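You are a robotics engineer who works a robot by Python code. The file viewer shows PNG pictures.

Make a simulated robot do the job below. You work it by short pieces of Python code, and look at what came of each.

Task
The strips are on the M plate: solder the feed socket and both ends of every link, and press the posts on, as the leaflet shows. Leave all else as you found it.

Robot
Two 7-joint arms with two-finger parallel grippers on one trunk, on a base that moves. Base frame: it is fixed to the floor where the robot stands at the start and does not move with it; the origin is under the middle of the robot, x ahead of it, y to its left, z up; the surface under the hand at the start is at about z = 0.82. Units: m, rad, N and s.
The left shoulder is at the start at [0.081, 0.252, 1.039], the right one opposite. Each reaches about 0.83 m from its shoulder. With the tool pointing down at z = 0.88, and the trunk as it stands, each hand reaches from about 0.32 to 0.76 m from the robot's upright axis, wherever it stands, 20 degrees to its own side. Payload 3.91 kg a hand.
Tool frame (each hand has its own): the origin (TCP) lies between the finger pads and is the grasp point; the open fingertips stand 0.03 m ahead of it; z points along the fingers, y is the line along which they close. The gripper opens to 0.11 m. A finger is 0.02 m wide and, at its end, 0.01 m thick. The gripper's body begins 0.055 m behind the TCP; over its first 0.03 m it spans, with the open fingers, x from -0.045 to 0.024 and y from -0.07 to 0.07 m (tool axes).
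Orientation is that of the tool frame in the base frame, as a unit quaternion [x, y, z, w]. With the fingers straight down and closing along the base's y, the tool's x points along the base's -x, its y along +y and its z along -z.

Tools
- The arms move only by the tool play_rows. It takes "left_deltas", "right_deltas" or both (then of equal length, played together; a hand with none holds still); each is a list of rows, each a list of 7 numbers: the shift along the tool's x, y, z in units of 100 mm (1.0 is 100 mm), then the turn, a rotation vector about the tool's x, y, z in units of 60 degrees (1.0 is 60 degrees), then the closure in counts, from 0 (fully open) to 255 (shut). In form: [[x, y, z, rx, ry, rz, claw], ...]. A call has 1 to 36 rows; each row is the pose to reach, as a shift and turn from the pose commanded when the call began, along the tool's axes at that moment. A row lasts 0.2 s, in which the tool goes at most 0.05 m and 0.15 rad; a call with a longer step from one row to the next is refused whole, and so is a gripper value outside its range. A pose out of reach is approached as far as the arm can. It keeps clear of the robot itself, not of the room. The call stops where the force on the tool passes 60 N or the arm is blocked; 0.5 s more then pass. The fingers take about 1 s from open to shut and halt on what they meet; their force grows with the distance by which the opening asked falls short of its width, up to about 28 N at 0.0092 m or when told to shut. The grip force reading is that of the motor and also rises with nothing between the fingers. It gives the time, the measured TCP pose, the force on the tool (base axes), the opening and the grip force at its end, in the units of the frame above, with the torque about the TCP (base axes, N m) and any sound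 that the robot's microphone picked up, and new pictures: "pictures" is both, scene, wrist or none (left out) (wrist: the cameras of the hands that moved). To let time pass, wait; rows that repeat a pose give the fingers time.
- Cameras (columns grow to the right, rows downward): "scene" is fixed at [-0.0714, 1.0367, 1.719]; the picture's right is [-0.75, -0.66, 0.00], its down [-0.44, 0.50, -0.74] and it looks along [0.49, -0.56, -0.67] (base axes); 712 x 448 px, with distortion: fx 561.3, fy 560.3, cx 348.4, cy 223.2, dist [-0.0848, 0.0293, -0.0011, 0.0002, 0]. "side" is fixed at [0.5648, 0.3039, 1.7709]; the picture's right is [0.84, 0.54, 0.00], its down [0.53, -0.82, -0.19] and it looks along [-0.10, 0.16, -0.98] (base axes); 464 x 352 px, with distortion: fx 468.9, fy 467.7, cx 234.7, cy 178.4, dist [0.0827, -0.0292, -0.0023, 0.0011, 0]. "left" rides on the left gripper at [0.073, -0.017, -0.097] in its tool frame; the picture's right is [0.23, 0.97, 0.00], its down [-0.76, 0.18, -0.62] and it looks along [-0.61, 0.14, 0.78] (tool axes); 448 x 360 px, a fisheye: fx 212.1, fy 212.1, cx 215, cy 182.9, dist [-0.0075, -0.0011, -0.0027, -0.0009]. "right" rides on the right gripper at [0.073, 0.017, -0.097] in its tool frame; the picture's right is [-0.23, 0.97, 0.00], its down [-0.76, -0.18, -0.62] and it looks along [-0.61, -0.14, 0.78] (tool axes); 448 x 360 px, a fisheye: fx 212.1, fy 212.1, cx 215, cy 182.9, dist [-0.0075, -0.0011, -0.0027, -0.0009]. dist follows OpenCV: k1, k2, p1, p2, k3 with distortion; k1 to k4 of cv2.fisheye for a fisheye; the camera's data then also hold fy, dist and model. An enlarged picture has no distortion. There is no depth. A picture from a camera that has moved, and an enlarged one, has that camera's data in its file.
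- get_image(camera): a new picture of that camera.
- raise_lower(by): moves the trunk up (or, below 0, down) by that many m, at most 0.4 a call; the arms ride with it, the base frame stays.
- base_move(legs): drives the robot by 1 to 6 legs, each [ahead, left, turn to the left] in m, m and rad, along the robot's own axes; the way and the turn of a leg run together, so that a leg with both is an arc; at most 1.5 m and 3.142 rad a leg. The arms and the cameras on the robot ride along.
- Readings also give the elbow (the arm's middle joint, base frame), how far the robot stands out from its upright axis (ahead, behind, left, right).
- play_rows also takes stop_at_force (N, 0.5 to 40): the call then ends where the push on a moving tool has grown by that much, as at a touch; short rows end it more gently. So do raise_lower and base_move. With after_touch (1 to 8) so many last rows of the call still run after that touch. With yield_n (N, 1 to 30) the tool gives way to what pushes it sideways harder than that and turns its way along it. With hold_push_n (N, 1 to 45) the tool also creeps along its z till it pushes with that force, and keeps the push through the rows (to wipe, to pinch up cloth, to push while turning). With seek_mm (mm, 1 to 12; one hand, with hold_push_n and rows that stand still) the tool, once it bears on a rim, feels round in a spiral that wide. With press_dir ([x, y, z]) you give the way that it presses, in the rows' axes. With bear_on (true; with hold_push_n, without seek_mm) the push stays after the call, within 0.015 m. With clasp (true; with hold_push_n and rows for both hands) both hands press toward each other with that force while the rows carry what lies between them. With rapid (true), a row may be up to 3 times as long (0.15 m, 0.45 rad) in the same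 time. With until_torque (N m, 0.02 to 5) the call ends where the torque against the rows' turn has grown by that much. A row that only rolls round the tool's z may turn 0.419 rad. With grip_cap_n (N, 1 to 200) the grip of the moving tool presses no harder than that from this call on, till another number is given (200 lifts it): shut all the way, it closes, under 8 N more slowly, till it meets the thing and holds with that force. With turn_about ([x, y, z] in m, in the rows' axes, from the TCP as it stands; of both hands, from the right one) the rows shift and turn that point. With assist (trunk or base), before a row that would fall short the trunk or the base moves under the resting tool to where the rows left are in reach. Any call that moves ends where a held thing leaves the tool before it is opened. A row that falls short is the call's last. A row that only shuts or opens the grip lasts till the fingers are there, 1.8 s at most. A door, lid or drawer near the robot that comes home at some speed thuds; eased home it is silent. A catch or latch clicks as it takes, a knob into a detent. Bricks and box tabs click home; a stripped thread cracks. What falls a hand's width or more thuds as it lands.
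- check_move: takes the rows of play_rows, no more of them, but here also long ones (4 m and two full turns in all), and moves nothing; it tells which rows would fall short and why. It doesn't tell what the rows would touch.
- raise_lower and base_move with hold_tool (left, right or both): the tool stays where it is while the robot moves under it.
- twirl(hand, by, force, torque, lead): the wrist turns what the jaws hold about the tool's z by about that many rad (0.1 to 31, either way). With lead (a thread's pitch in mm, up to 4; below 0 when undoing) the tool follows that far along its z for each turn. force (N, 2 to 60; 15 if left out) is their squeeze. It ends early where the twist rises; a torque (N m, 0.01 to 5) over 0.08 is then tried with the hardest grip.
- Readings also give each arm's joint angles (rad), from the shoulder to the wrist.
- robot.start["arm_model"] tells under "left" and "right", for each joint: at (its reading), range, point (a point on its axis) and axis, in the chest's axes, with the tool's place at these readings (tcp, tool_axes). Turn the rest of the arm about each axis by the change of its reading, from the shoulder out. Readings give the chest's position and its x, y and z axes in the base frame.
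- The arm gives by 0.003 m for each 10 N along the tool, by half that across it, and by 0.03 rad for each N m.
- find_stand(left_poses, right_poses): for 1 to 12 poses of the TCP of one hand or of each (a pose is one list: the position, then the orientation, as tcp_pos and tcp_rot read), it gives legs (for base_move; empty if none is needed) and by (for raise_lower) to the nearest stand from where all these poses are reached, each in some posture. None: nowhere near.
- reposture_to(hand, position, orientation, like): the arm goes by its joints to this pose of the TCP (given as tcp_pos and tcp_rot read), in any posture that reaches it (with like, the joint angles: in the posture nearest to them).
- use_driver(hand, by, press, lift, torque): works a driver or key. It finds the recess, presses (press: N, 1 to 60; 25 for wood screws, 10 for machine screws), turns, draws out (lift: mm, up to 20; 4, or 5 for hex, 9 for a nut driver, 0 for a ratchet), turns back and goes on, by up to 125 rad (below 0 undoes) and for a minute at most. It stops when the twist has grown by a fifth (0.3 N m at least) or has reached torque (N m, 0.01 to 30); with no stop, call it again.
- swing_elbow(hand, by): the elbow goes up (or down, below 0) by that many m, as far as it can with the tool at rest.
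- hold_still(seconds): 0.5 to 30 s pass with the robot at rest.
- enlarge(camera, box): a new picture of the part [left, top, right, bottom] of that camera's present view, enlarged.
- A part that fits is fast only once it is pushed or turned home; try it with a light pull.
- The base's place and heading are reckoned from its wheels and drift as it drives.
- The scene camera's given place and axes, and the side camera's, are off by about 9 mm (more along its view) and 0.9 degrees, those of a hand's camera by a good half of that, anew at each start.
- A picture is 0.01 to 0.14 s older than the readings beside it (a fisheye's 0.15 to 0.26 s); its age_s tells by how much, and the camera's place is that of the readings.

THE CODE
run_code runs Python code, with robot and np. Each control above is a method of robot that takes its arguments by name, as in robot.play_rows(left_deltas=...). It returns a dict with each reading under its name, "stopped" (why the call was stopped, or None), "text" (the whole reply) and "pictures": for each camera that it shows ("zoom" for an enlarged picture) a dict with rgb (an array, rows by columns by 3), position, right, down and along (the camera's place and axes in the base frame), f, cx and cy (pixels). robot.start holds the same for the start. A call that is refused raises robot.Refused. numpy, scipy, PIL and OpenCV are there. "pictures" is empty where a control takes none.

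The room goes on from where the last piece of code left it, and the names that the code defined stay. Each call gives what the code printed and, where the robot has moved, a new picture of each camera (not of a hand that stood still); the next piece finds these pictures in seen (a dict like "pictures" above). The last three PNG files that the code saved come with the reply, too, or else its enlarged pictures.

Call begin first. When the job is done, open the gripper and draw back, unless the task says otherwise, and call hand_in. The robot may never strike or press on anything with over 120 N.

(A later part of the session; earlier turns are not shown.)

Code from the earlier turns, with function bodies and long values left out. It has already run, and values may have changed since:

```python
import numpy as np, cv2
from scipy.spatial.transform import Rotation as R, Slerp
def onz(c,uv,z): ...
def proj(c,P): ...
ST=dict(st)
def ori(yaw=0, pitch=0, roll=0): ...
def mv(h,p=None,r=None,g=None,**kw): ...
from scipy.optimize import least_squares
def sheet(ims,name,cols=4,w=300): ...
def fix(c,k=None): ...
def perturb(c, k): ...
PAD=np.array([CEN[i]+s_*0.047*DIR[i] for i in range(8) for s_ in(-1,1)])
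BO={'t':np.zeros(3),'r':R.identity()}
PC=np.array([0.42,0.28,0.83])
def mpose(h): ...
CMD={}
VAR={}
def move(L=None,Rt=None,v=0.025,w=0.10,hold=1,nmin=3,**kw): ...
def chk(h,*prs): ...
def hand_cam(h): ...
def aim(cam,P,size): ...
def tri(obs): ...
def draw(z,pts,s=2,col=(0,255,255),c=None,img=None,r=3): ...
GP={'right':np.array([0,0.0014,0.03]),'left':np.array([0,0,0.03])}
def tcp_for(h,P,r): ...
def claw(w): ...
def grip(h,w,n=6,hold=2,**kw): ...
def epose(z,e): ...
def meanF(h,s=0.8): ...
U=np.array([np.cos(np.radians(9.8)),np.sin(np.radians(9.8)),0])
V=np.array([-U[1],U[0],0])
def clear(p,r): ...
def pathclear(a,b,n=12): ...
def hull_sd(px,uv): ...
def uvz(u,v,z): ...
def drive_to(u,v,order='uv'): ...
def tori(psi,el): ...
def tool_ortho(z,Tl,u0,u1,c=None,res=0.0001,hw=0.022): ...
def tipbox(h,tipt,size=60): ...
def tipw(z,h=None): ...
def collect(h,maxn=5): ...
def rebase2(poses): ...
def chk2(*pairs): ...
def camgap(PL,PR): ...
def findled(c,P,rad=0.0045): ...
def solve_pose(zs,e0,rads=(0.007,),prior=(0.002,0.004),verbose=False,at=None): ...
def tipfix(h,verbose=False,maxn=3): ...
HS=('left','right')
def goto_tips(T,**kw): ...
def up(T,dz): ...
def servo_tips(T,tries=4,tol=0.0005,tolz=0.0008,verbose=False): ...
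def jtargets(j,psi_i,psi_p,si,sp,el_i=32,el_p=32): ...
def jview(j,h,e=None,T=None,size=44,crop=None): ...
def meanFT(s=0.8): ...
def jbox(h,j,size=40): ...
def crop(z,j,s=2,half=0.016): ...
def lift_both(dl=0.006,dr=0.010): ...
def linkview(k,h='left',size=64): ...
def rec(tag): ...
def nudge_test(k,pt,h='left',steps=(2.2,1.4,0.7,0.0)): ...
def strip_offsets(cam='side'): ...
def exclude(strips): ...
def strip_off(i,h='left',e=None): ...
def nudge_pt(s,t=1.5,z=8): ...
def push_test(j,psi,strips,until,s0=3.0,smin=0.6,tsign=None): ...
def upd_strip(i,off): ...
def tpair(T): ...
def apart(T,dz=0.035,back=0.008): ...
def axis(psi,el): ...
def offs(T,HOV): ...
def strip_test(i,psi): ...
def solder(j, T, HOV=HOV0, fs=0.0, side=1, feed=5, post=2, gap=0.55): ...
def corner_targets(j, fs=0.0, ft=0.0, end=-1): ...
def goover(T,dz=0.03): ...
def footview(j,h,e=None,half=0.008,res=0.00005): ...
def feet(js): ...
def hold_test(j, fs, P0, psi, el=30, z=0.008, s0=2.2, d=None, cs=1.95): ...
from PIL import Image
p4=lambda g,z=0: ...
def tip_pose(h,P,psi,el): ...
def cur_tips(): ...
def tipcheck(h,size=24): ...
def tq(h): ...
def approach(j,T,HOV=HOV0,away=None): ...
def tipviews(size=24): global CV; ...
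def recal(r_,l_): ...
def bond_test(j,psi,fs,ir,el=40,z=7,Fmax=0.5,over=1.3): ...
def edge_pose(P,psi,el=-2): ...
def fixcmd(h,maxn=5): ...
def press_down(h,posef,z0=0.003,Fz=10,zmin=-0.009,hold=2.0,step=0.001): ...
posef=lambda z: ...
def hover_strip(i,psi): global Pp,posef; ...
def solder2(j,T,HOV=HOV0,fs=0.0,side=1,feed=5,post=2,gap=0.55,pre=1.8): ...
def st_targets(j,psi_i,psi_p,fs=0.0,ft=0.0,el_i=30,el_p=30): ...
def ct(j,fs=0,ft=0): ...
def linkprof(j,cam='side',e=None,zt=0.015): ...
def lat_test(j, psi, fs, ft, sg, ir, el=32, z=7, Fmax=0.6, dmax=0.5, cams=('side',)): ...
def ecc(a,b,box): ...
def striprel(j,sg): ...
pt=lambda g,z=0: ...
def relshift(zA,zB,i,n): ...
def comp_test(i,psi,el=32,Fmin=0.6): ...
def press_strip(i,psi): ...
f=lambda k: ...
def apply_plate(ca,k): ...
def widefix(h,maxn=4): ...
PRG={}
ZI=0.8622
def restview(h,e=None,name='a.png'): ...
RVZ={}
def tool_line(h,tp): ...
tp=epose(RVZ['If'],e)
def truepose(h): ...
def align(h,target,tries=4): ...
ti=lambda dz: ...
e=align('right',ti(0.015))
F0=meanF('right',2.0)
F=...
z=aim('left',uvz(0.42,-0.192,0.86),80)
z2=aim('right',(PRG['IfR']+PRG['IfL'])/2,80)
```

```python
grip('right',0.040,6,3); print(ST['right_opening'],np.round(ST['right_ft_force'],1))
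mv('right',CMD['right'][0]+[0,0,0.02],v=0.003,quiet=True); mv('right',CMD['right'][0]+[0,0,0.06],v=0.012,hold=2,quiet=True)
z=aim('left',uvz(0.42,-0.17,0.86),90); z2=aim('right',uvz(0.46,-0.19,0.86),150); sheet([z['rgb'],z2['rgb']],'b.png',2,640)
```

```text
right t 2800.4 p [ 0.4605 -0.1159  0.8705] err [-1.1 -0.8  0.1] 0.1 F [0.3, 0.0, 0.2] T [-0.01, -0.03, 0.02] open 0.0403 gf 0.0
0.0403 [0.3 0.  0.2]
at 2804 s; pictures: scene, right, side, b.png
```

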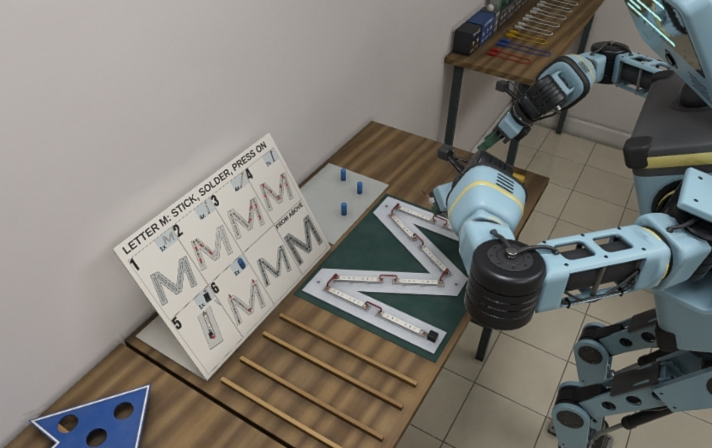

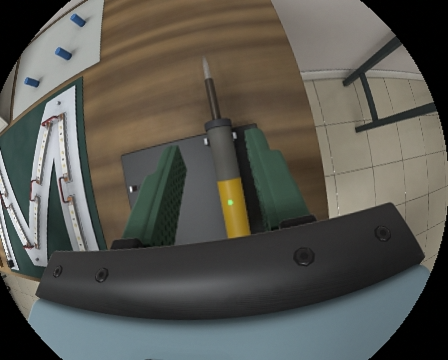

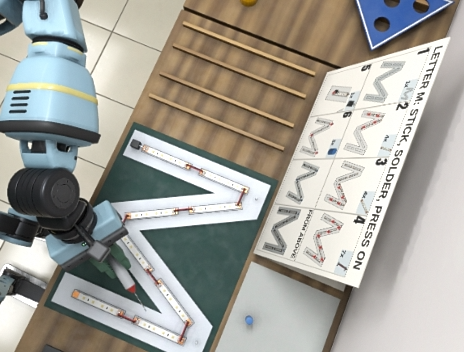

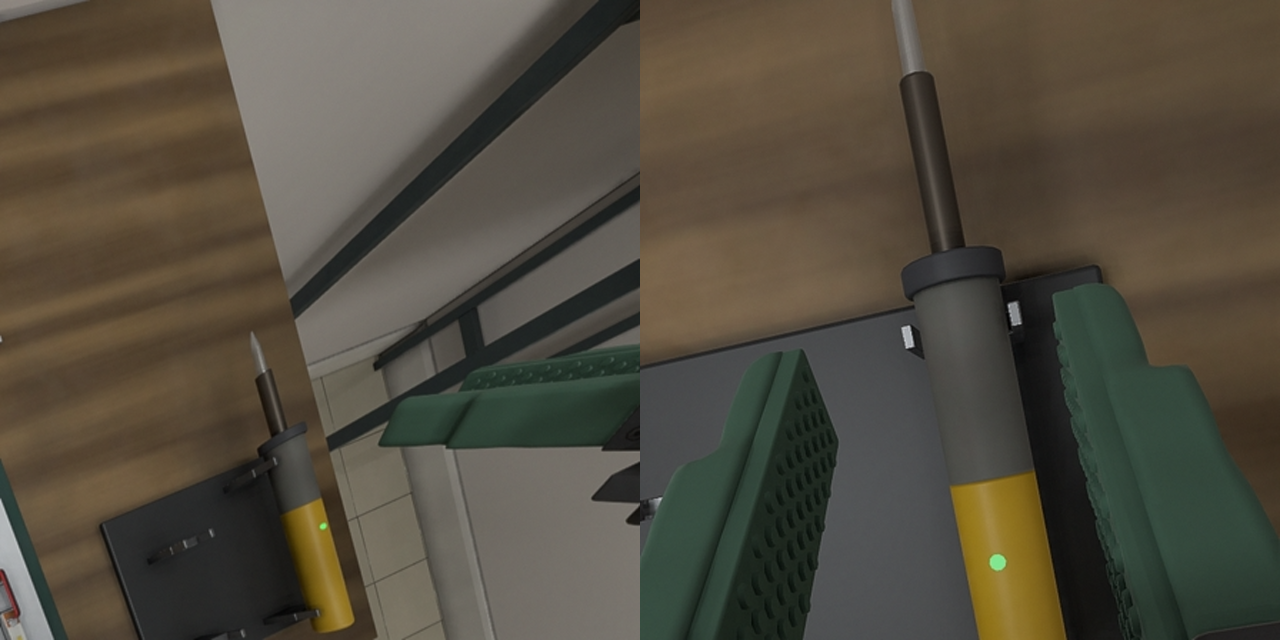

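```python
ZN=0.8600; tn=lambda dz:(uvz(0.503,-0.102,ZN+dz),9.5,0)
pr=(uvz(0.43,-0.34,0.98),ori(9.8+180+35,-25))
print(chk2((tip_pose('left',*tn(0.06)),pr),(tip_pose('left',*tn(0)),pr)))
mv('right',*pr,v=0.02,w=0.08,quiet=True)
mv('left',*tip_pose('left',*tn(0.07)),v=0.012,w=0.06,quiet=True); mv('left',*tip_pose('left',*tn(0.025)),v=0.004,hold=3,quiet=True)
e=align('left',tn(0.016)); e,tp=restview('left',e)
```

```text
every row is in reach
  lateral at rear/front fork [0.26 0.17] axis z [0.877  0.8772] tip u 0.5052
  lateral at rear/front fork [-0.44 -0.54] axis z [0.8756 0.8757] tip u 0.5041
  lateral at rear/front fork [-0.04 -0.12] axis z [0.876  0.8755] tip u 0.5029
tcp [ 0.3979 -0.1021  0.8867] tip [ 0.5029 -0.102   0.8751] cmd tcp [ 0.3979 -0.1021  0.8868]
at 2819 s; pictures: scene, right, left, side, a.png
```

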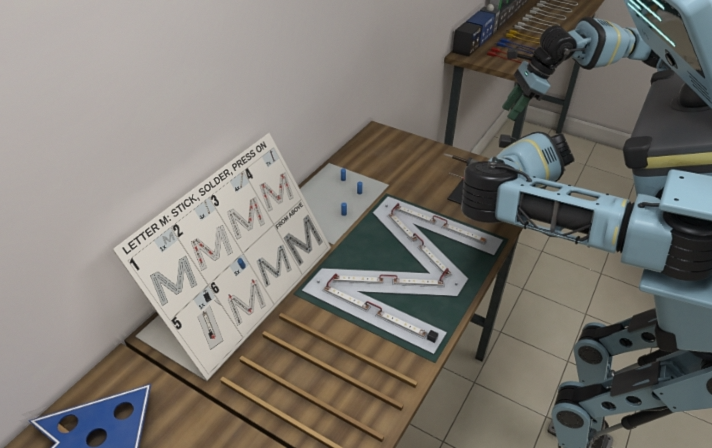

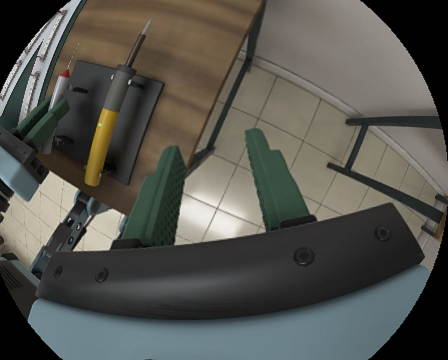

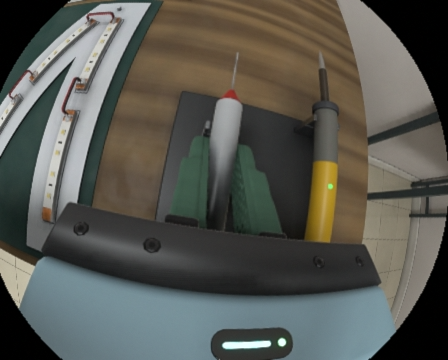

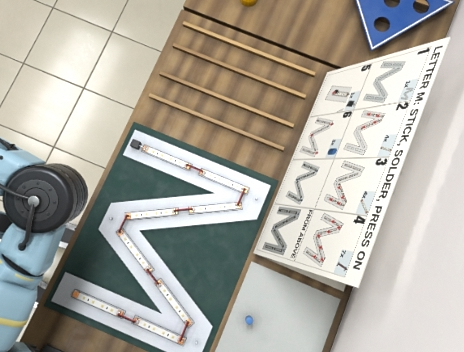

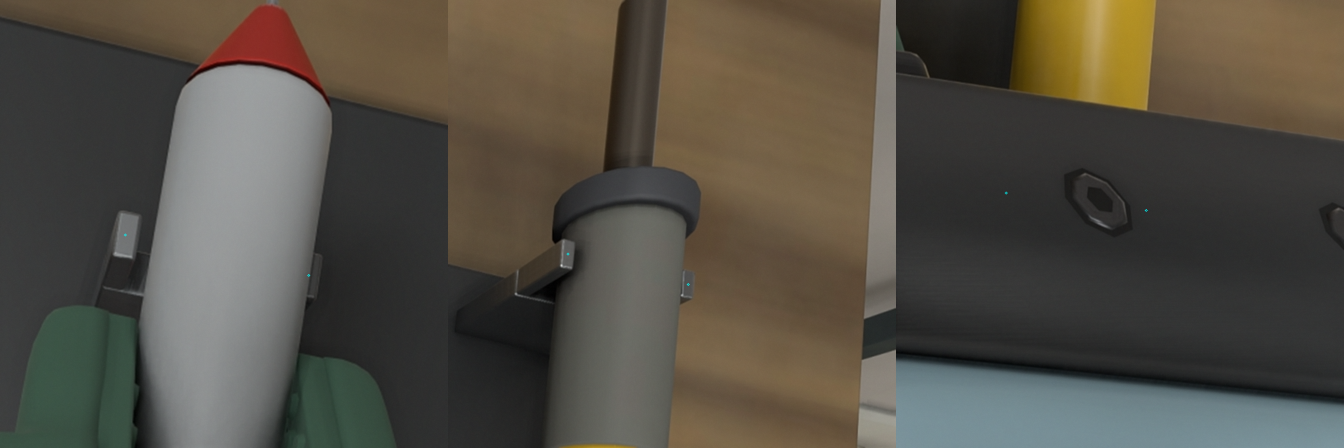

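```python
F0=meanF('left',2.0)
for dz in (0.011,0.007,0.004,0.002,0.001,0.0,-0.001,-0.002,-0.003,-0.004):
    mv('left',*tip_pose('left',*tn(dz)),v=0.001,hold=3,quiet=True); F=meanF('left',1.5)-F0; e,tp=truepose('left'); o_,P=tool_line('left',tp)
    print(dz,'F',np.round([F@U,F@V,F[2]],1),'T',np.round(ST['left_ft_torque'],2),o_[:,0].round(2),o_[:,1].round(4),round(P@U,4))
    if F[2]>0.7 or abs(F@V)>2: break
z=aim('right',uvz(0.41,-0.102,0.86),80); z2=aim('left',(PRG['PfR']+PRG['PfL'])/2,80); sheet([z['rgb'],z2['rgb']],'b.png',2,560)
```

```text
0.011 F [-0.   0.1 -0.3] T [ 0.02 -0.01 -0.02] [-0.17 -0.24] [0.8712 0.8714] 0.5031
0.007 F [-0.2 -0.  -0.3] T [ 0.06 -0.02 -0.04] [-0.04 -0.11] [0.8678 0.8679] 0.5035
0.004 F [ 0.1 -0.1 -0.2] T [ 0.01  0.02 -0.02] [0.14 0.08] [0.8648 0.865 ] 0.5037
0.002 F [ 0.1  0.1 -0.3] T [ 0.01 -0.02  0.  ] [-0.2  -0.27] [0.8626 0.8628] 0.5031
0.001 F [-0.1 -0.1 -0.2] T [0.02 0.01 0.01] [-0.22 -0.28] [0.8615 0.8617] 0.5031
0.0 F [ 0.1  0.1 -0.2] T [ 0.01 -0.02 -0.01] [-0.2  -0.26] [0.8605 0.8607] 0.5032
-0.001 F [0.3 0.  2.7] T [ 0.   -0.09  0.02] [-0.25 -0.29] [0.8603 0.8607] 0.5032
at 2842 s; pictures: scene, left, side, b.png
```

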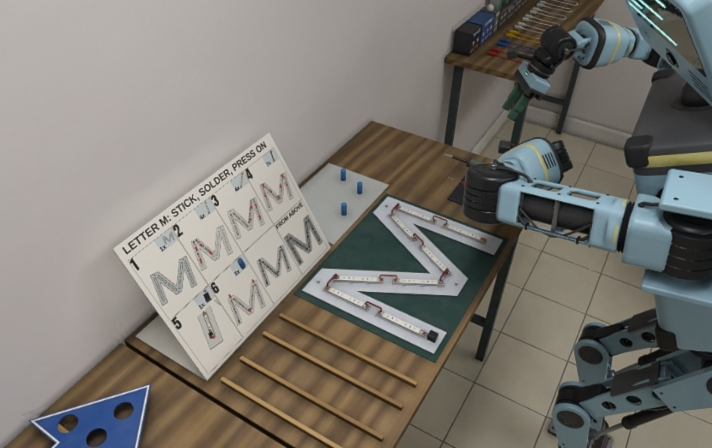

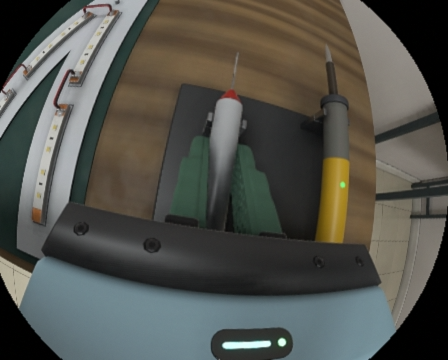

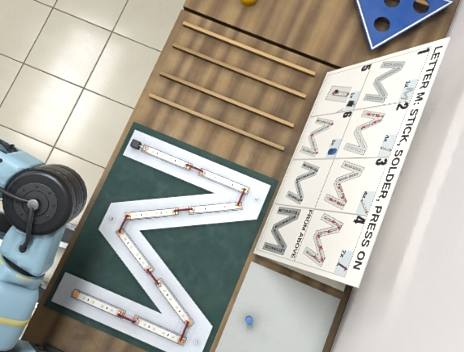

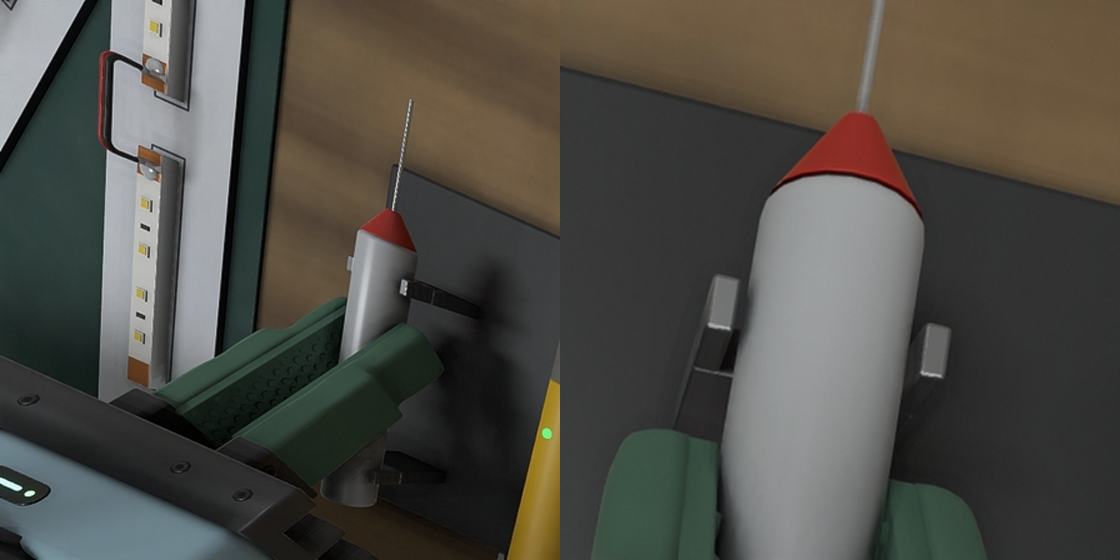

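```python
grip('left',0.036,6,3)
mv('left',CMD['left'][0]+[0,0,0.02],v=0.003,quiet=True); mv('left',CMD['left'][0]+[0,0,0.07],v=0.012,hold=2,quiet=True)
mv('left',uvz(0.42,0.12,0.98),ori(9.8+180-25,-20),v=0.02,w=0.08,hold=2,quiet=True)
z=aim('right',uvz(0.43,-0.145,0.86),130); z2=aim('scene',uvz(0.43,-0.145,0.86),80); sheet([z['rgb'],z2['rgb']],'b.png',2,600)
print(ST['left_joint angles'],ST['right_joint angles'])
```

```text
left t 2844.4 p [ 0.4085 -0.0335  0.8705] err [-1.  -0.7  0.5] 0.5 F [-0.4, 0.1, -0.6] T [-0.02, 0.0, 0.0] open 0.036 gf 0.1
[2.051, 0.778, -1.569, 2.068, -1.808, 1.347, 0.885] [1.88, 1.227, -1.384, 2.025, -1.674, 1.21, 0.192]
at 2851 s; pictures: scene, left, side, b.png
```

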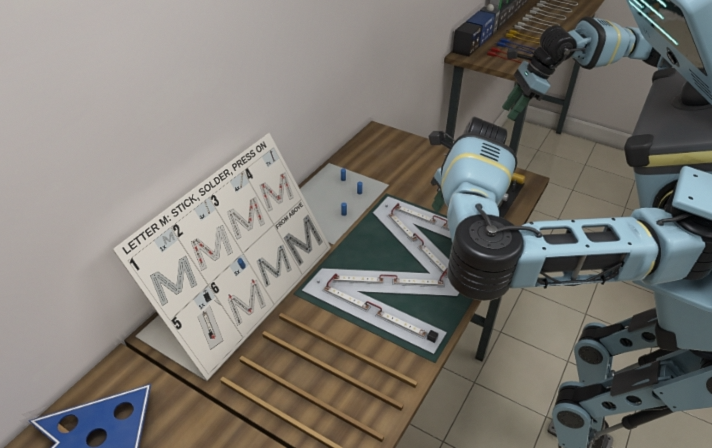

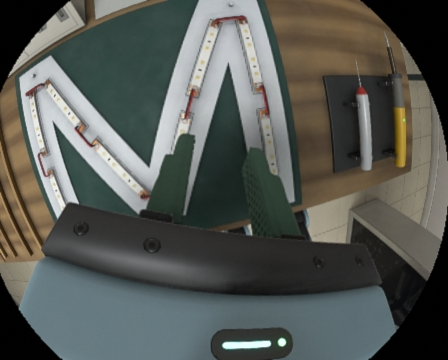

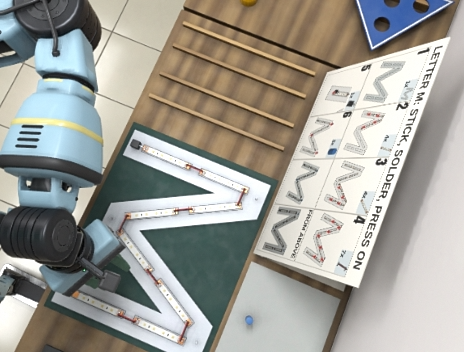

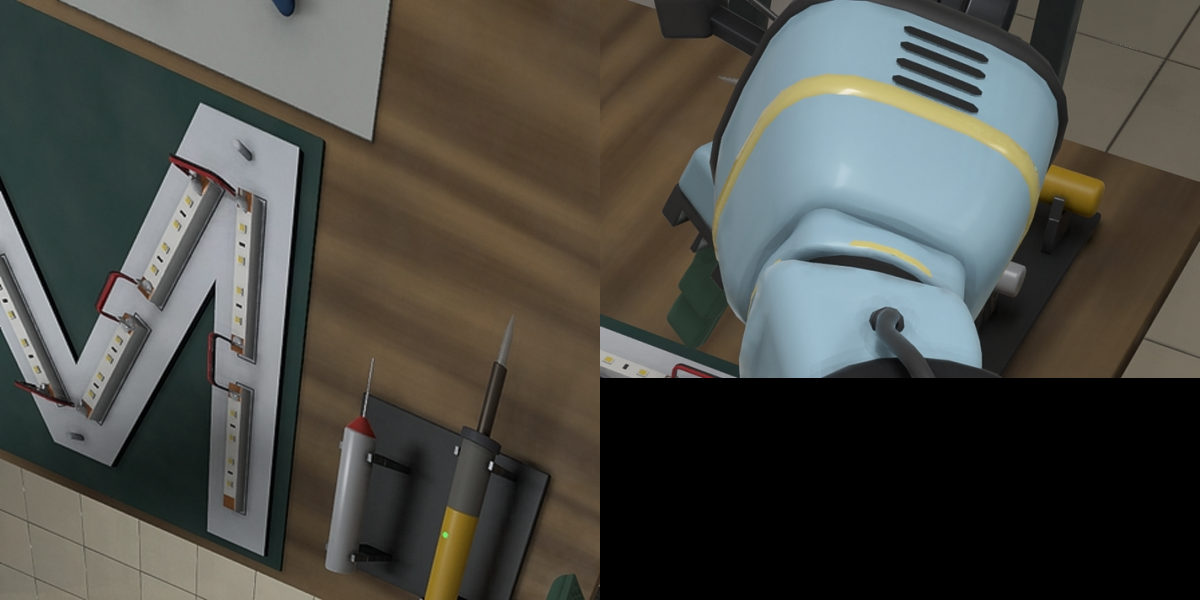

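```python
xy=lambda x,y:np.array([x,y,0])
POST=[xy(0.645,0.241),xy(0.671,0.150),xy(0.7405,0.1355)]
mid=lambda a,b:(PAD[a]+PAD[b])/2
PEG=[mid(3,4)+0.025*U,mid(7,8)-0.03*U,mid(11,12)+0.025*U]
z=[aim('side',P,16) for P in PEG]
for P,c in zip(PEG,z): P[2]=0.8265
sheet([draw(c,[P,P+[0,0,0.01]],c=fix(c),r=2) for P,c in zip(PEG,z)],'a.png',3,464)
def frommap(p,r): return np.r_[BO['r'].inv().apply(p-PC-BO['t'])+PC,(BO['r'].inv()*r).as_quat()]
poses=[list(map(float,frommap(np.r_[P[:2],zz],ori(9.8)))) for P in POST+PEG for zz in(0.862,0.92)]
r=robot.find_stand(right_poses=poses); print(r['text']); print([(round(P@U,3),round(P@V,3)) for P in POST+PEG])
```

```text
legs: [[0.225, 0.15, 0.0], [0.0, 0.0, 0.524]]
by: 0.0
[(np.float64(0.677), np.float64(0.128)), (np.float64(0.687), np.float64(0.034)), (np.float64(0.753), np.float64(0.007)), (np.float64(0.597), np.float64(0.344)), (np.float64(0.344), np.float64(0.202)), (np.float64(0.596), np.float64(0.06))]
at 2851 s; pictures: scene, side, a.png
```

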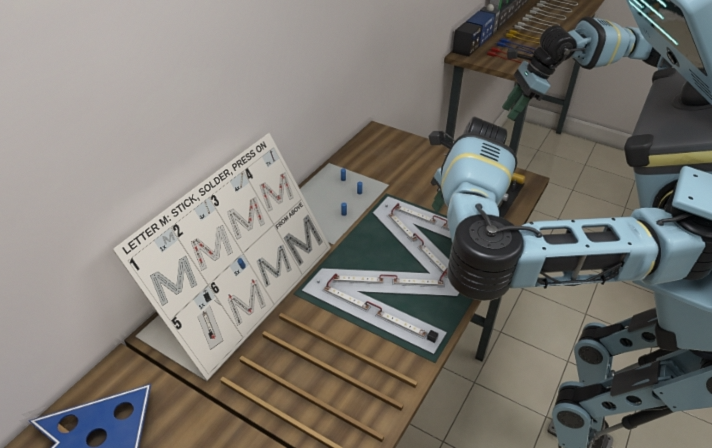

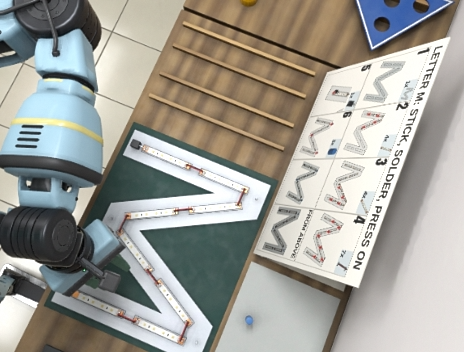

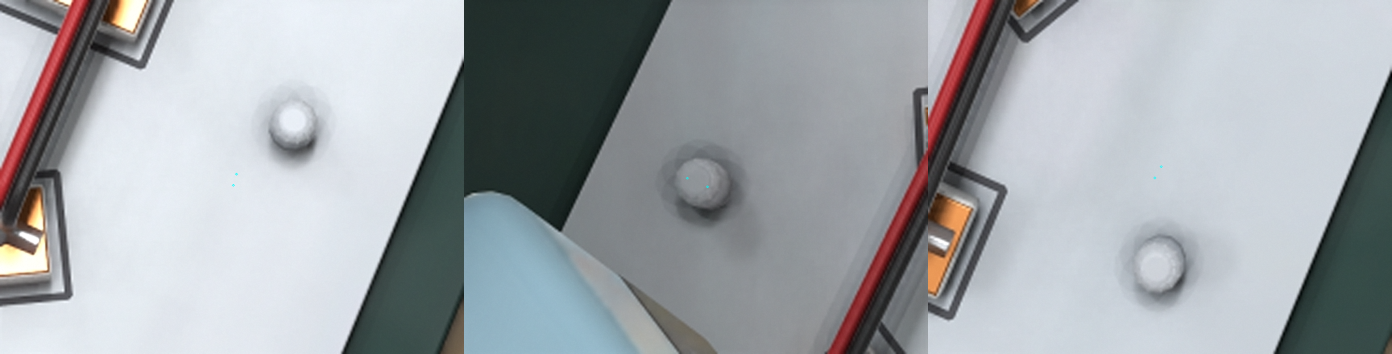

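```python
pl=(uvz(0.30,0.20,0.99),ori(9.8+180-60,-15)); pr=(uvz(0.40,-0.26,0.98),ori(9.8))
print(chk2((pl,(pr[0],ori(-60,-10))),(pl,pr)))
move(L=pl,Rt=(pr[0],ori(-60,-10)),v=0.02,w=0.10,quiet=True); move(Rt=pr,v=0.02,w=0.10,quiet=True)
drive_to(0.10,0.25); print({h:np.round([mpose(h)[0]@U,mpose(h)[0]@V,mpose(h)[0][2]],3) for h in HS})
for P in POST+PEG: print(chk('right',(np.r_[P[:2],0.93],ori(9.8)),(np.r_[P[:2],0.862],ori(9.8)))[:250],clear(np.r_[P[:2],0.862],ori(9.8)))
```

```text
every row is in reach
None [0.0503, 0.2631, 0.159]
base u,v (np.float64(0.09434813652430271), np.float64(0.25069928028295485), np.float64(9.11002894258009))
{'left': array([0.47 , 0.485, 0.99 ]), 'right': array([0.568, 0.021, 0.979])}
every row is in reach (np.float64(0.121), np.float64(0.047), np.float64(0.047))
every row is in reach (np.float64(0.111), np.float64(0.142), np.float64(0.141))
every row is in reach (np.float64(0.045), np.float64(0.168), np.float64(0.168))
every row is in reach (np.float64(0.201), np.float64(0.043), np.float64(-0.169))
every row is in reach (np.float64(0.454), np.float64(0.267), np.float64(-0.027))
every row is in reach (np.float64(0.202), np.float64(0.124), np.float64(0.115))
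at 2861 s; pictures: scene, right, left, side
```

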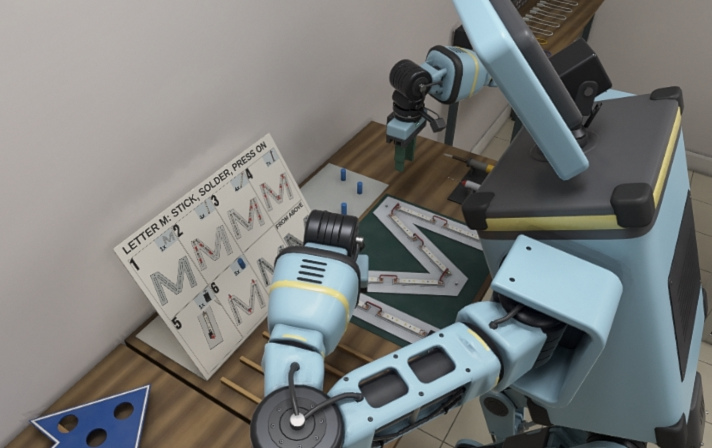

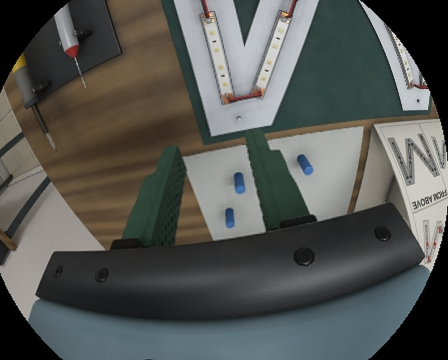

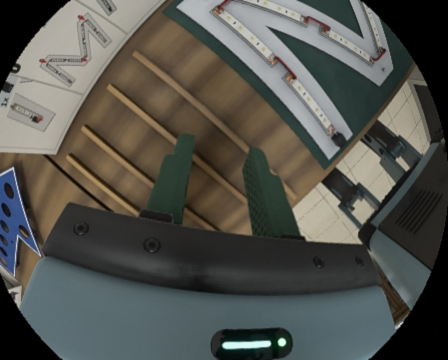

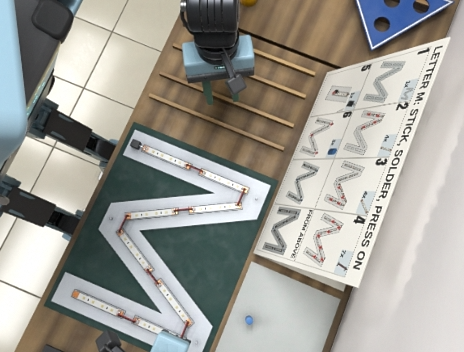

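```python
grip('right',0.060,4,2,quiet=True); grip('left',0.09,4,2,quiet=True)
P1=((uvz(0.49,0.42,0.96),ori(9.8+180-75,-20)),(uvz(0.56,0.09,0.95),ori(9.8))); P2_=((uvz(0.47,0.33,0.97),ori(9.8+180-75,-30)),(uvz(0.60,0.06,0.95),ori(-20)))
print(chk2(P1,P2_),[clear(*p) for p in P1+P2_]); rebase2([P1,P2_])
PV=[]
def gather(h,targets,size=40):
    zs=collect(h,5); e,n,rms=solve_pose(zs,np.zeros(6),verbose=True); c0=perturb(fix(hand_cam(h)),e)
    for nm,P in targets.items():
        uv=proj(c0,P)
        if 25<uv[0]<423 and 8<uv[1]<215 and np.dot(P-c0['position'],c0['along'])>0.02:
            d=np.linalg.norm(P-c0['position']); z=aim(h,P,np.clip((0.03 if nm[0]=='g' else 0.06)/d*212,24,70)); c=perturb(fix(z),e); c['name']=nm; c['h']=h; PV.append(c)
PEG=[PEG[0]+0.003*U+0.0085*V,PEG[1],PEG[2]+0.003*U-0.0085*V]
def targs(): return {**{'g%d'%i:np.r_[P[:2],0.832] for i,P in enumerate(PEG)},**{'p%d'%i:np.r_[P[:2],0.836] for i,P in enumerate(POST)}}
gather('left',targs()); gather('right',targs())
def showpv(L,name='a.png',cols=5,w=280):
    ims=[]
    for c in L: im=c['rgb'].copy(); cv2.putText(im,c['name']+' '+c['h'],(5,25),0,0.9,(255,0,0),2); ims.append(im)
    sheet(ims,name,cols,w)
showpv(PV)
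```

```text
every row is in reach [(np.float64(0.294), np.float64(0.166), np.float64(-0.303)), (np.float64(0.238), np.float64(0.146), np.float64(0.085)), (np.float64(0.317), np.float64(0.187), np.float64(-0.246)), (np.float64(0.179), np.float64(0.158), np.float64(0.102))]
pnp n 32 rms 0.051 e [-1.   2.4  1.3  3.6  3.   7.5] sd [0.03 0.01 0.04]
pnp n 22 rms 0.048 e [ 0.6  3.2  0.9 -0.1 -2.4  1.5] sd [0.05 0.04 0.05]
pnp n 24 rms 0.05 e [-0.5  2.3  0.   0.5 -2.2  4.8] sd [0.06 0.06 0.07]
pnp n 18 rms 0.04 e [ 0.6  4.2  0.5 -1.   0.2  1.8] sd [0.06 0.18 0.07]
BO [-3.5207 11.8139  0.7519] 12.755642617084659
pnp n 23 rms 0.051 e [-0.  -0.5 -0.5  1.1 -2.2  0.8] sd [0.06 0.07 0.08]
pnp n 18 rms 0.034 e [ 0.   0.7 -0.2 -0.4  0.3 -2.1] sd [0.06 0.17 0.07]
at 2868 s; pictures: scene, right, left, side, a.png
```

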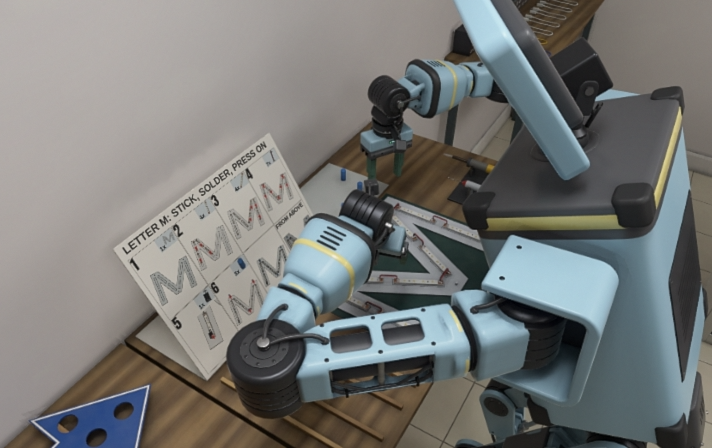

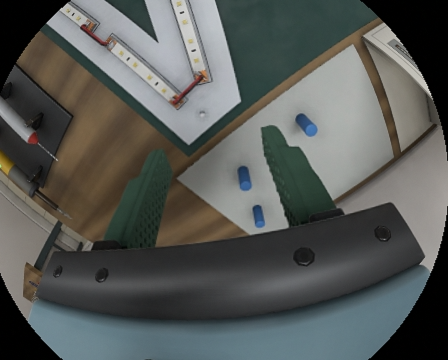

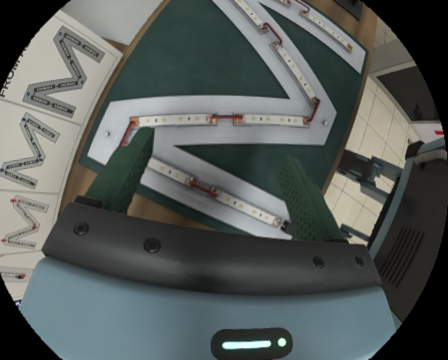

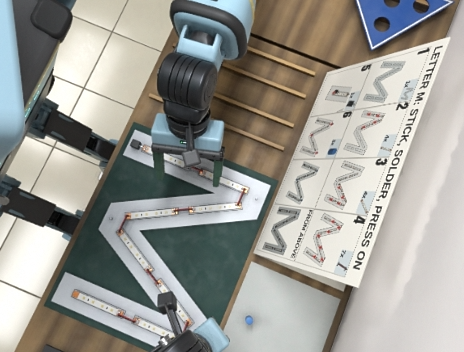

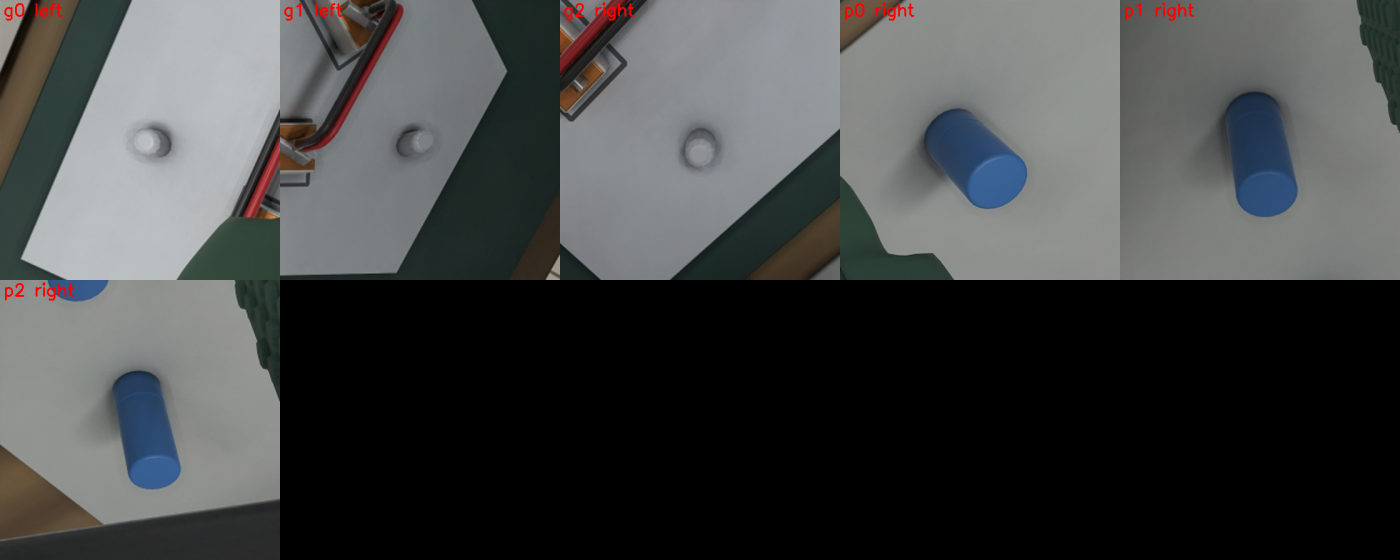

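```python
pl=(uvz(0.50,0.22,0.90),ori(180-50,-55)); pr=(uvz(0.60,-0.06,0.94),ori(-75,-10))
print(chk2((pl,pr)),clear(*pl),clear(*pr),camgap(pl,pr))
move(Rt=pr,v=0.02,w=0.1,quiet=True); move(L=pl,v=0.02,w=0.08,hold=4,quiet=True); n0=len(PV)
gather('left',targs()); gather('right',targs()); showpv(PV[n0:],cols=4,w=350)
```

```text
every row is in reach (np.float64(0.308), np.float64(0.134), np.float64(-0.179)) (np.float64(0.178), np.float64(0.247), np.float64(0.22)) 0.2909735637566681
pnp n 18 rms 0.051 e [ 2.1  0.   0.5  4.4 -3.   3.9] sd [0.08 0.04 0.12]
pnp n 14 rms 0.036 e [ 1.5  0.5  0.  -2.4  1.7 -2.9] sd [0.08 0.08 0.2 ]
at 2873 s; pictures: scene, right, left, side, a.png
```

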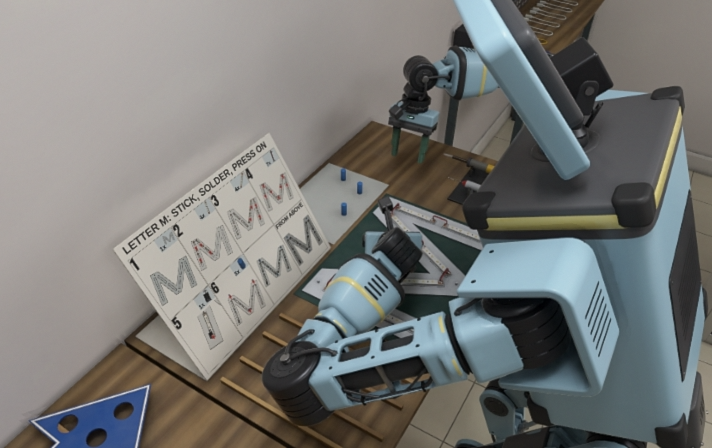

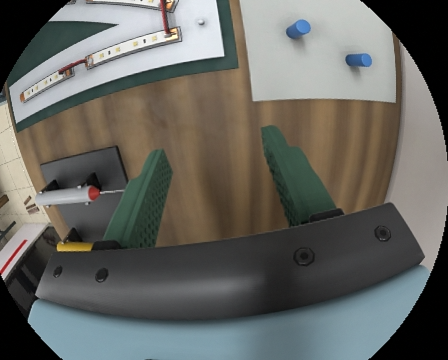

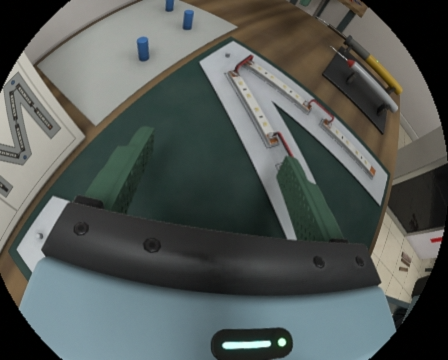

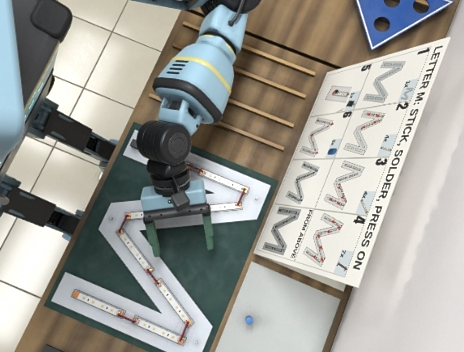

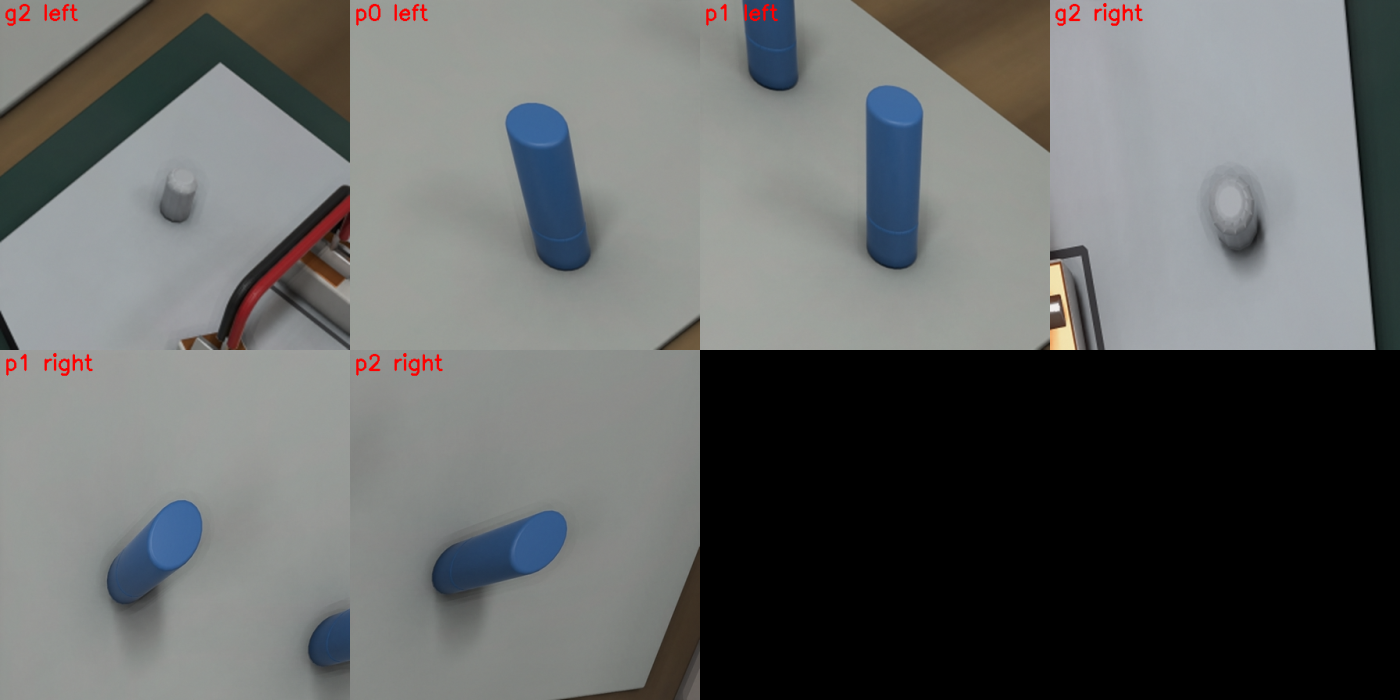

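```python
TH=np.linspace(0,2*np.pi,48,endpoint=False); CIRC=np.c_[np.cos(TH),np.sin(TH),0*TH]
def bluecontour(c,P):
    im=c['rgb'].astype(float); s_=(im[...,2]-im[...,0])/(im.sum(2)/3+20); m=(cv2.resize(cv2.GaussianBlur(s_,(0,0),0.8),None,fx=2,fy=2,interpolation=cv2.INTER_LINEAR)>0.28).astype(np.uint8)
    cs_=[k[:,0]/2-0.25 for k in cv2.findContours(m,cv2.RETR_EXTERNAL,cv2.CHAIN_APPROX_NONE)[0] if len(k)>100]; uv=proj(c,P)
    k=min(cs_,key=lambda k:np.linalg.norm(k.mean(0)-uv)); return k[::4]
def cyl(x,y,r,z0,z1): return np.vstack([[x,y,z0]+r*CIRC,[x,y,z1]+r*CIRC])
pv=[c for c in PV if c['name'][0]=='p']; 
cs0=aim('side',np.r_[POST[0][:2],0.836],24); cs0=fix(cs0); cs0['name']='p0'; cs0['h']='side'; pv.append(cs0)
con=[bluecontour(c,np.r_[POST[int(c['name'][1])][:2],0.838]) for c in pv]
def g(k):
    o=[]
    for c,px in zip(pv,con):
        i=int(c['name'][1]); sc=np.dot(np.r_[k[2*i:2*i+2],0.838]-c['position'],c['along'])/c['f']*1e3
        o.append(hull_sd(px,proj(c,cyl(k[2*i],k[2*i+1],*k[6:9])))*sc)
    return np.concatenate(o)
s_=least_squares(g,np.r_[np.array(POST)[:,:2].ravel(),0.007,0.8217,0.856],x_scale=1e-3,loss='soft_l1',f_scale=0.2); k=s_.x; print(k,np.sqrt(np.mean(s_.fun**2)))
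POST=[np.r_[k[2*i:2*i+2],k[7]] for i in range(3)]; RP,ZB,ZTOP=k[6:9]; print([(round(P@U,4),round(P@V,4)) for P in POST])
gv=[c for c in PV if c['name'][0]=='g']+[dict(fix(aim('side',np.r_[P[:2],0.832],12)),name='g%d'%i,h='side') for i,P in enumerate(PEG)]
ims=[]
for c in gv:
    uv=proj(c,np.r_[PEG[int(c['name'][1])][:2],0.832]); c['o']=np.round(uv).astype(int)-60; x0,y0=c['o']; im=c['rgb'][y0:y0+120,x0:x0+120].astype(float); im=np.clip((im-im.mean())*2.2+140,0,255).astype(np.uint8)
    im=cv2.resize(im,(360,360),interpolation=cv2.INTER_CUBIC); cv2.putText(im,c['name']+c['h'],(3,15),0,0.5,(255,0,0),1); ims.append(im)
sheet(ims,'a.png',4,360)
```

```text
[0.6454 0.2412 0.6717 0.1505 0.7416 0.1364 0.0067 0.8234 0.8549] 0.1773167701817088
[(np.float64(0.677), np.float64(0.1278)), (np.float64(0.6876), np.float64(0.034)), (np.float64(0.754), np.float64(0.0081))]
at 2873 s; pictures: a.png
```

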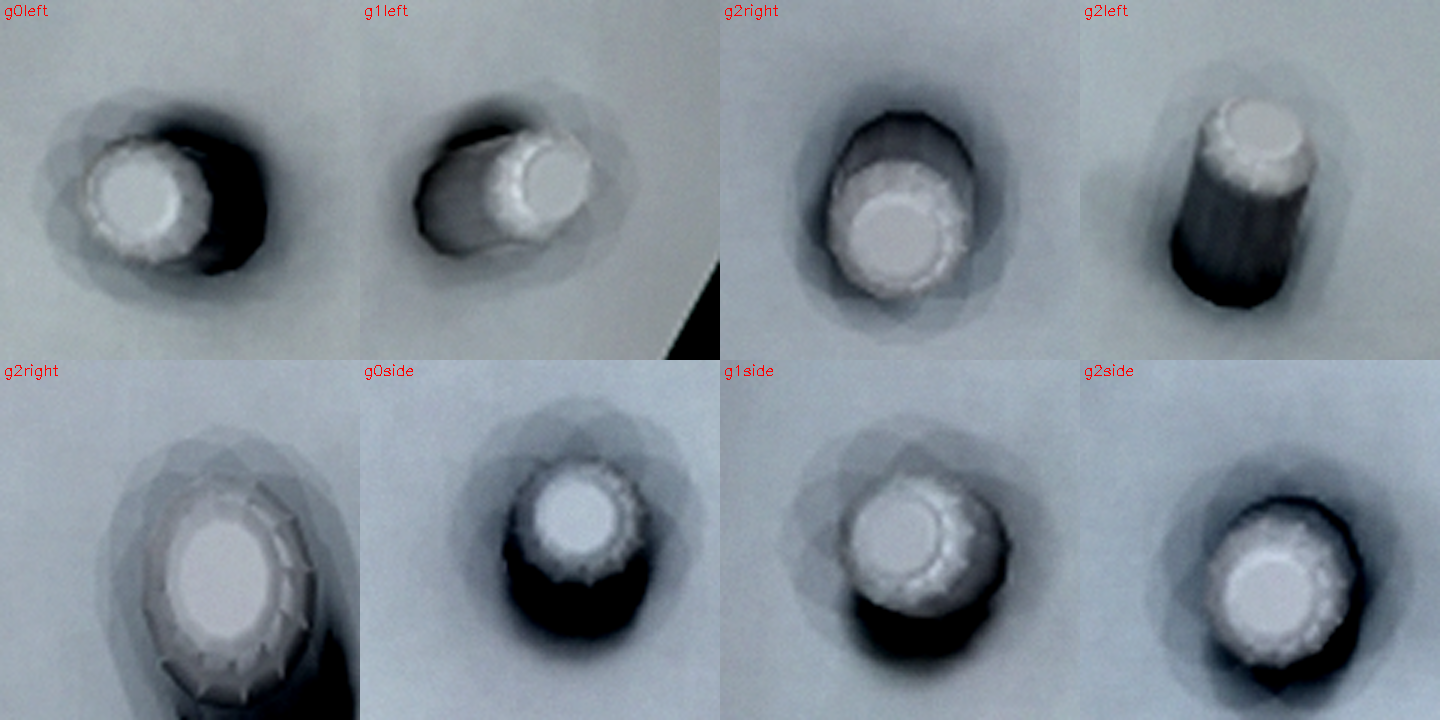

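```python
pk=[(135,198),(196,180),(176,238),(186,129),(220,218),(215,156),(175,175),(188,237)]
for i in range(3):
    o_=[(c,c['o']+(np.array(p)+0.5)/3-0.5) for c,p in zip(gv,pk) if c['name']=='g%d'%i]; P,res=tri(o_); print(i,np.round([P@U,P@V,P[2]],4),res); PEG[i]=P
c=gv[3]; print(onz(c,c['o']+np.array([1229-1080,268])/3,0.8265),PEG[2])
```

```text
0 [0.6005 0.3537 0.8333] [0.11, 0.11]
1 [0.3438 0.2023 0.8333] [0.04, 0.04]
2 [0.5998 0.0496 0.8332] [0.09, 0.09, 0.08, 0.11]
[0.582  0.1516 0.8265] [0.5826 0.151  0.8332]
at 2873 s; pictures: none, as the robot has not moved
```

```python
def servo_pose(h,p,r,tries=3,tol=0.0005,v=0.001,first=True,pt=None):
    pt=GP[h] if pt is None else pt
    for it in range(tries):
        if first or it: mv(h,p,r,v=v,nmin=3,hold=4,quiet=True)
        zs=collect_w(h,5); e,n,rms=solve_pose(zs,np.zeros(6),prior=(0.002,0.003),at=zs[0]['tcp'][0]+zs[0]['tcp'][1].apply(pt)); tp=epose(zs[0],e)
        d=(p+r.apply(pt))-(tp[0]+tp[1].apply(pt)); print('   err u,v,z',(np.array([d@U,d@V,d[2]])*1e3).round(2),'rot',np.degrees((tp[1]*r.inv()).as_rotvec()).round(2),'n',n,'sd',(solve_pose.sd*1e3).round(2))
        if np.hypot(d[0],d[1])<tol and abs(d[2])<0.001: break
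        a=0.85 if it==0 else 0.6; pc,rc=CMD[h]; rn=R.from_rotvec(0.5*(tp[1]*rc.inv()).as_rotvec())*rc; q=pc+rc.apply(pt); CMD[h]=(q+a*(tp[0]+tp[1].apply(pt)-q)-rn.apply(pt),rn); VAR[h]=0.3
    return e,tp
def over_post(i,yaw=9.8):
    r=ori(yaw); f=lambda dz:(tcp_for('right',np.r_[POST[i][:2],ZB+0.012+dz],r),r)
    pc=pathclear(CMD['right'],f(0.06)); print('clear',pc,clear(*f(0))); assert pc[0]>0.02 and pc[1]>0.02
    mv('right',*f(0.06),g=claw(0.036),v=0.02,w=0.1,quiet=True); mv('right',*f(0.028),v=0.005,hold=3,quiet=True); e,tp=servo_pose('right',*f(0.028),tries=2,tol=0.0008,first=False)
    z=aim('right',np.r_[POST[i][:2],0.85],90); c=perturb(fix(z),e); sheet([draw(z,cyl(*POST[i][:2],RP,ZB,ZTOP)[::4],c=c,r=1)],'a.png',1,448); return f
fp=over_post(1)
```

```text
clear [0.109 0.141 0.141] (np.float64(0.109), np.float64(0.142), np.float64(0.141))
Traceback (most recent call last):
  File "code204", line 15, in <module>
    fp=over_post(1)
  File "code204", line 13, in over_post
    mv('right',*f(0.06),g=claw(0.036),v=0.02,w=0.1,quiet=True); mv('right',*f(0.028),v=0.005,hold=3,quiet=True); e,tp=servo_pose('right',*f(0.028),tries=2,tol=0.0008,first=False)
                                                                                                                      ~~~~~~~~~~^^^^^^^^^^^^^^^^^^^^^^^^^^^^^^^^^^^^^^^^^^^^^^^^^^
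  File "code204", line 5, in servo_pose
    zs=collect_w(h,5); e,n,rms=solve_pose(zs,np.zeros(6),prior=(0.002,0.003),at=zs[0]['tcp'][0]+zs[0]['tcp'][1].apply(pt)); tp=epose(zs[0],e)
                                                                                ~~^^^
IndexError: list index out of range
at 2879 s; pictures: scene, right, side
```

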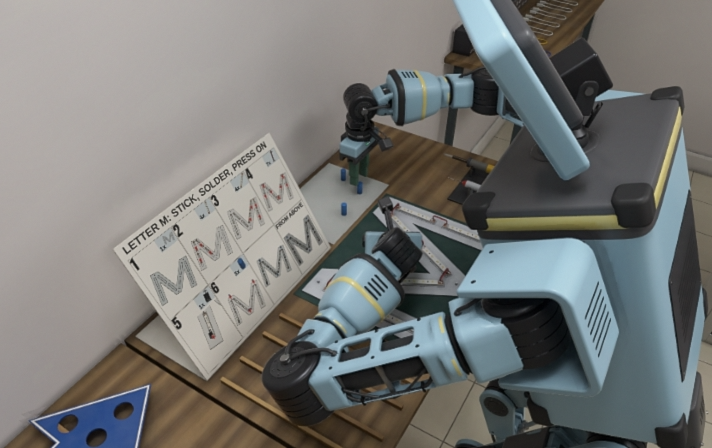

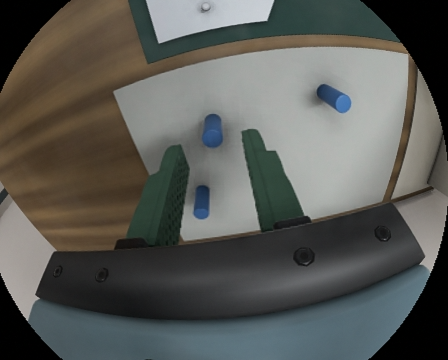

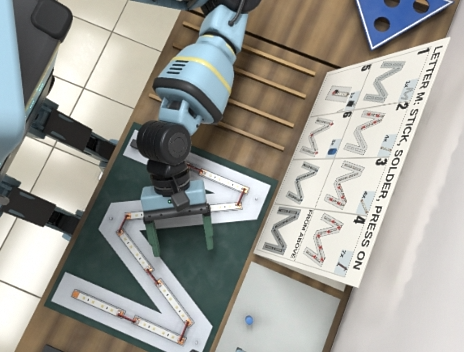

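```python
def see_post(h,P,zb=None,zt=None):
    zb=ZB if zb is None else zb; zt=ZTOP if zt is None else zt
    z=aim(h,np.r_[P[:2],(zb+zt)/2],70); c=fix(z); px=bluecontour(c,np.r_[P[:2],(zb+zt)/2]); sc=np.dot(np.r_[P[:2],0.84]-c['position'],c['along'])/c['f']*1e3
    s_=least_squares(lambda k:np.r_[hull_sd(px,proj(c,cyl(k[0],k[1],RP,zb+k[2],zt+k[2])))*sc,k[2]*300],[P[0],P[1],0],x_scale=1e-3,loss='soft_l1',f_scale=0.2)
    return s_.x,z,np.median(np.abs(s_.fun))
def align_post(i,f,dz,tries=3):
    for it in range(tries):
        k,z,res=see_post('right',POST[i]); p,r=z['tcp']; G=p+r.apply(GP['right']); want=np.array([k[0],k[1],ZB+k[2]+0.012+dz]); d=want-G
        print('  post seen',((k[:2]-POST[i][:2])*1e3).round(2),round(k[2]*1e3,2),'res',round(res,2),'err u,v,z',(np.array([d@U,d@V,d[2]])*1e3).round(2))
        if np.hypot(*d[:2])<0.0006 and abs(d[2])<0.001: break
        mv('right',CMD['right'][0]+0.8*d,v=0.001,hold=4,quiet=True)
    return z
z=align_post(1,None,0.028)
mv('right',CMD['right'][0]-[0,0,0.028],v=0.003,hold=4,quiet=True); z=align_post(1,None,0.0,tries=2)
sheet([z['rgb'],aim('left',POST[1]+[0,0,0.02],36)['rgb']],'a.png',2,448)
```

```text
post seen [-0.59 -0.7 ] 2.19 res 0.05 err u,v,z [-2.07 -0.45  0.02]
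  post seen [-1.72 -1.32] -0.61 res 0.06 err u,v,z [-0.14  0.27 -0.3 ]
  post seen [ 0.85 -1.7 ] -0.12 res 0.12 err u,v,z [0.44 0.15 0.25]
at 2883 s; pictures: scene, right, side, a.png
```

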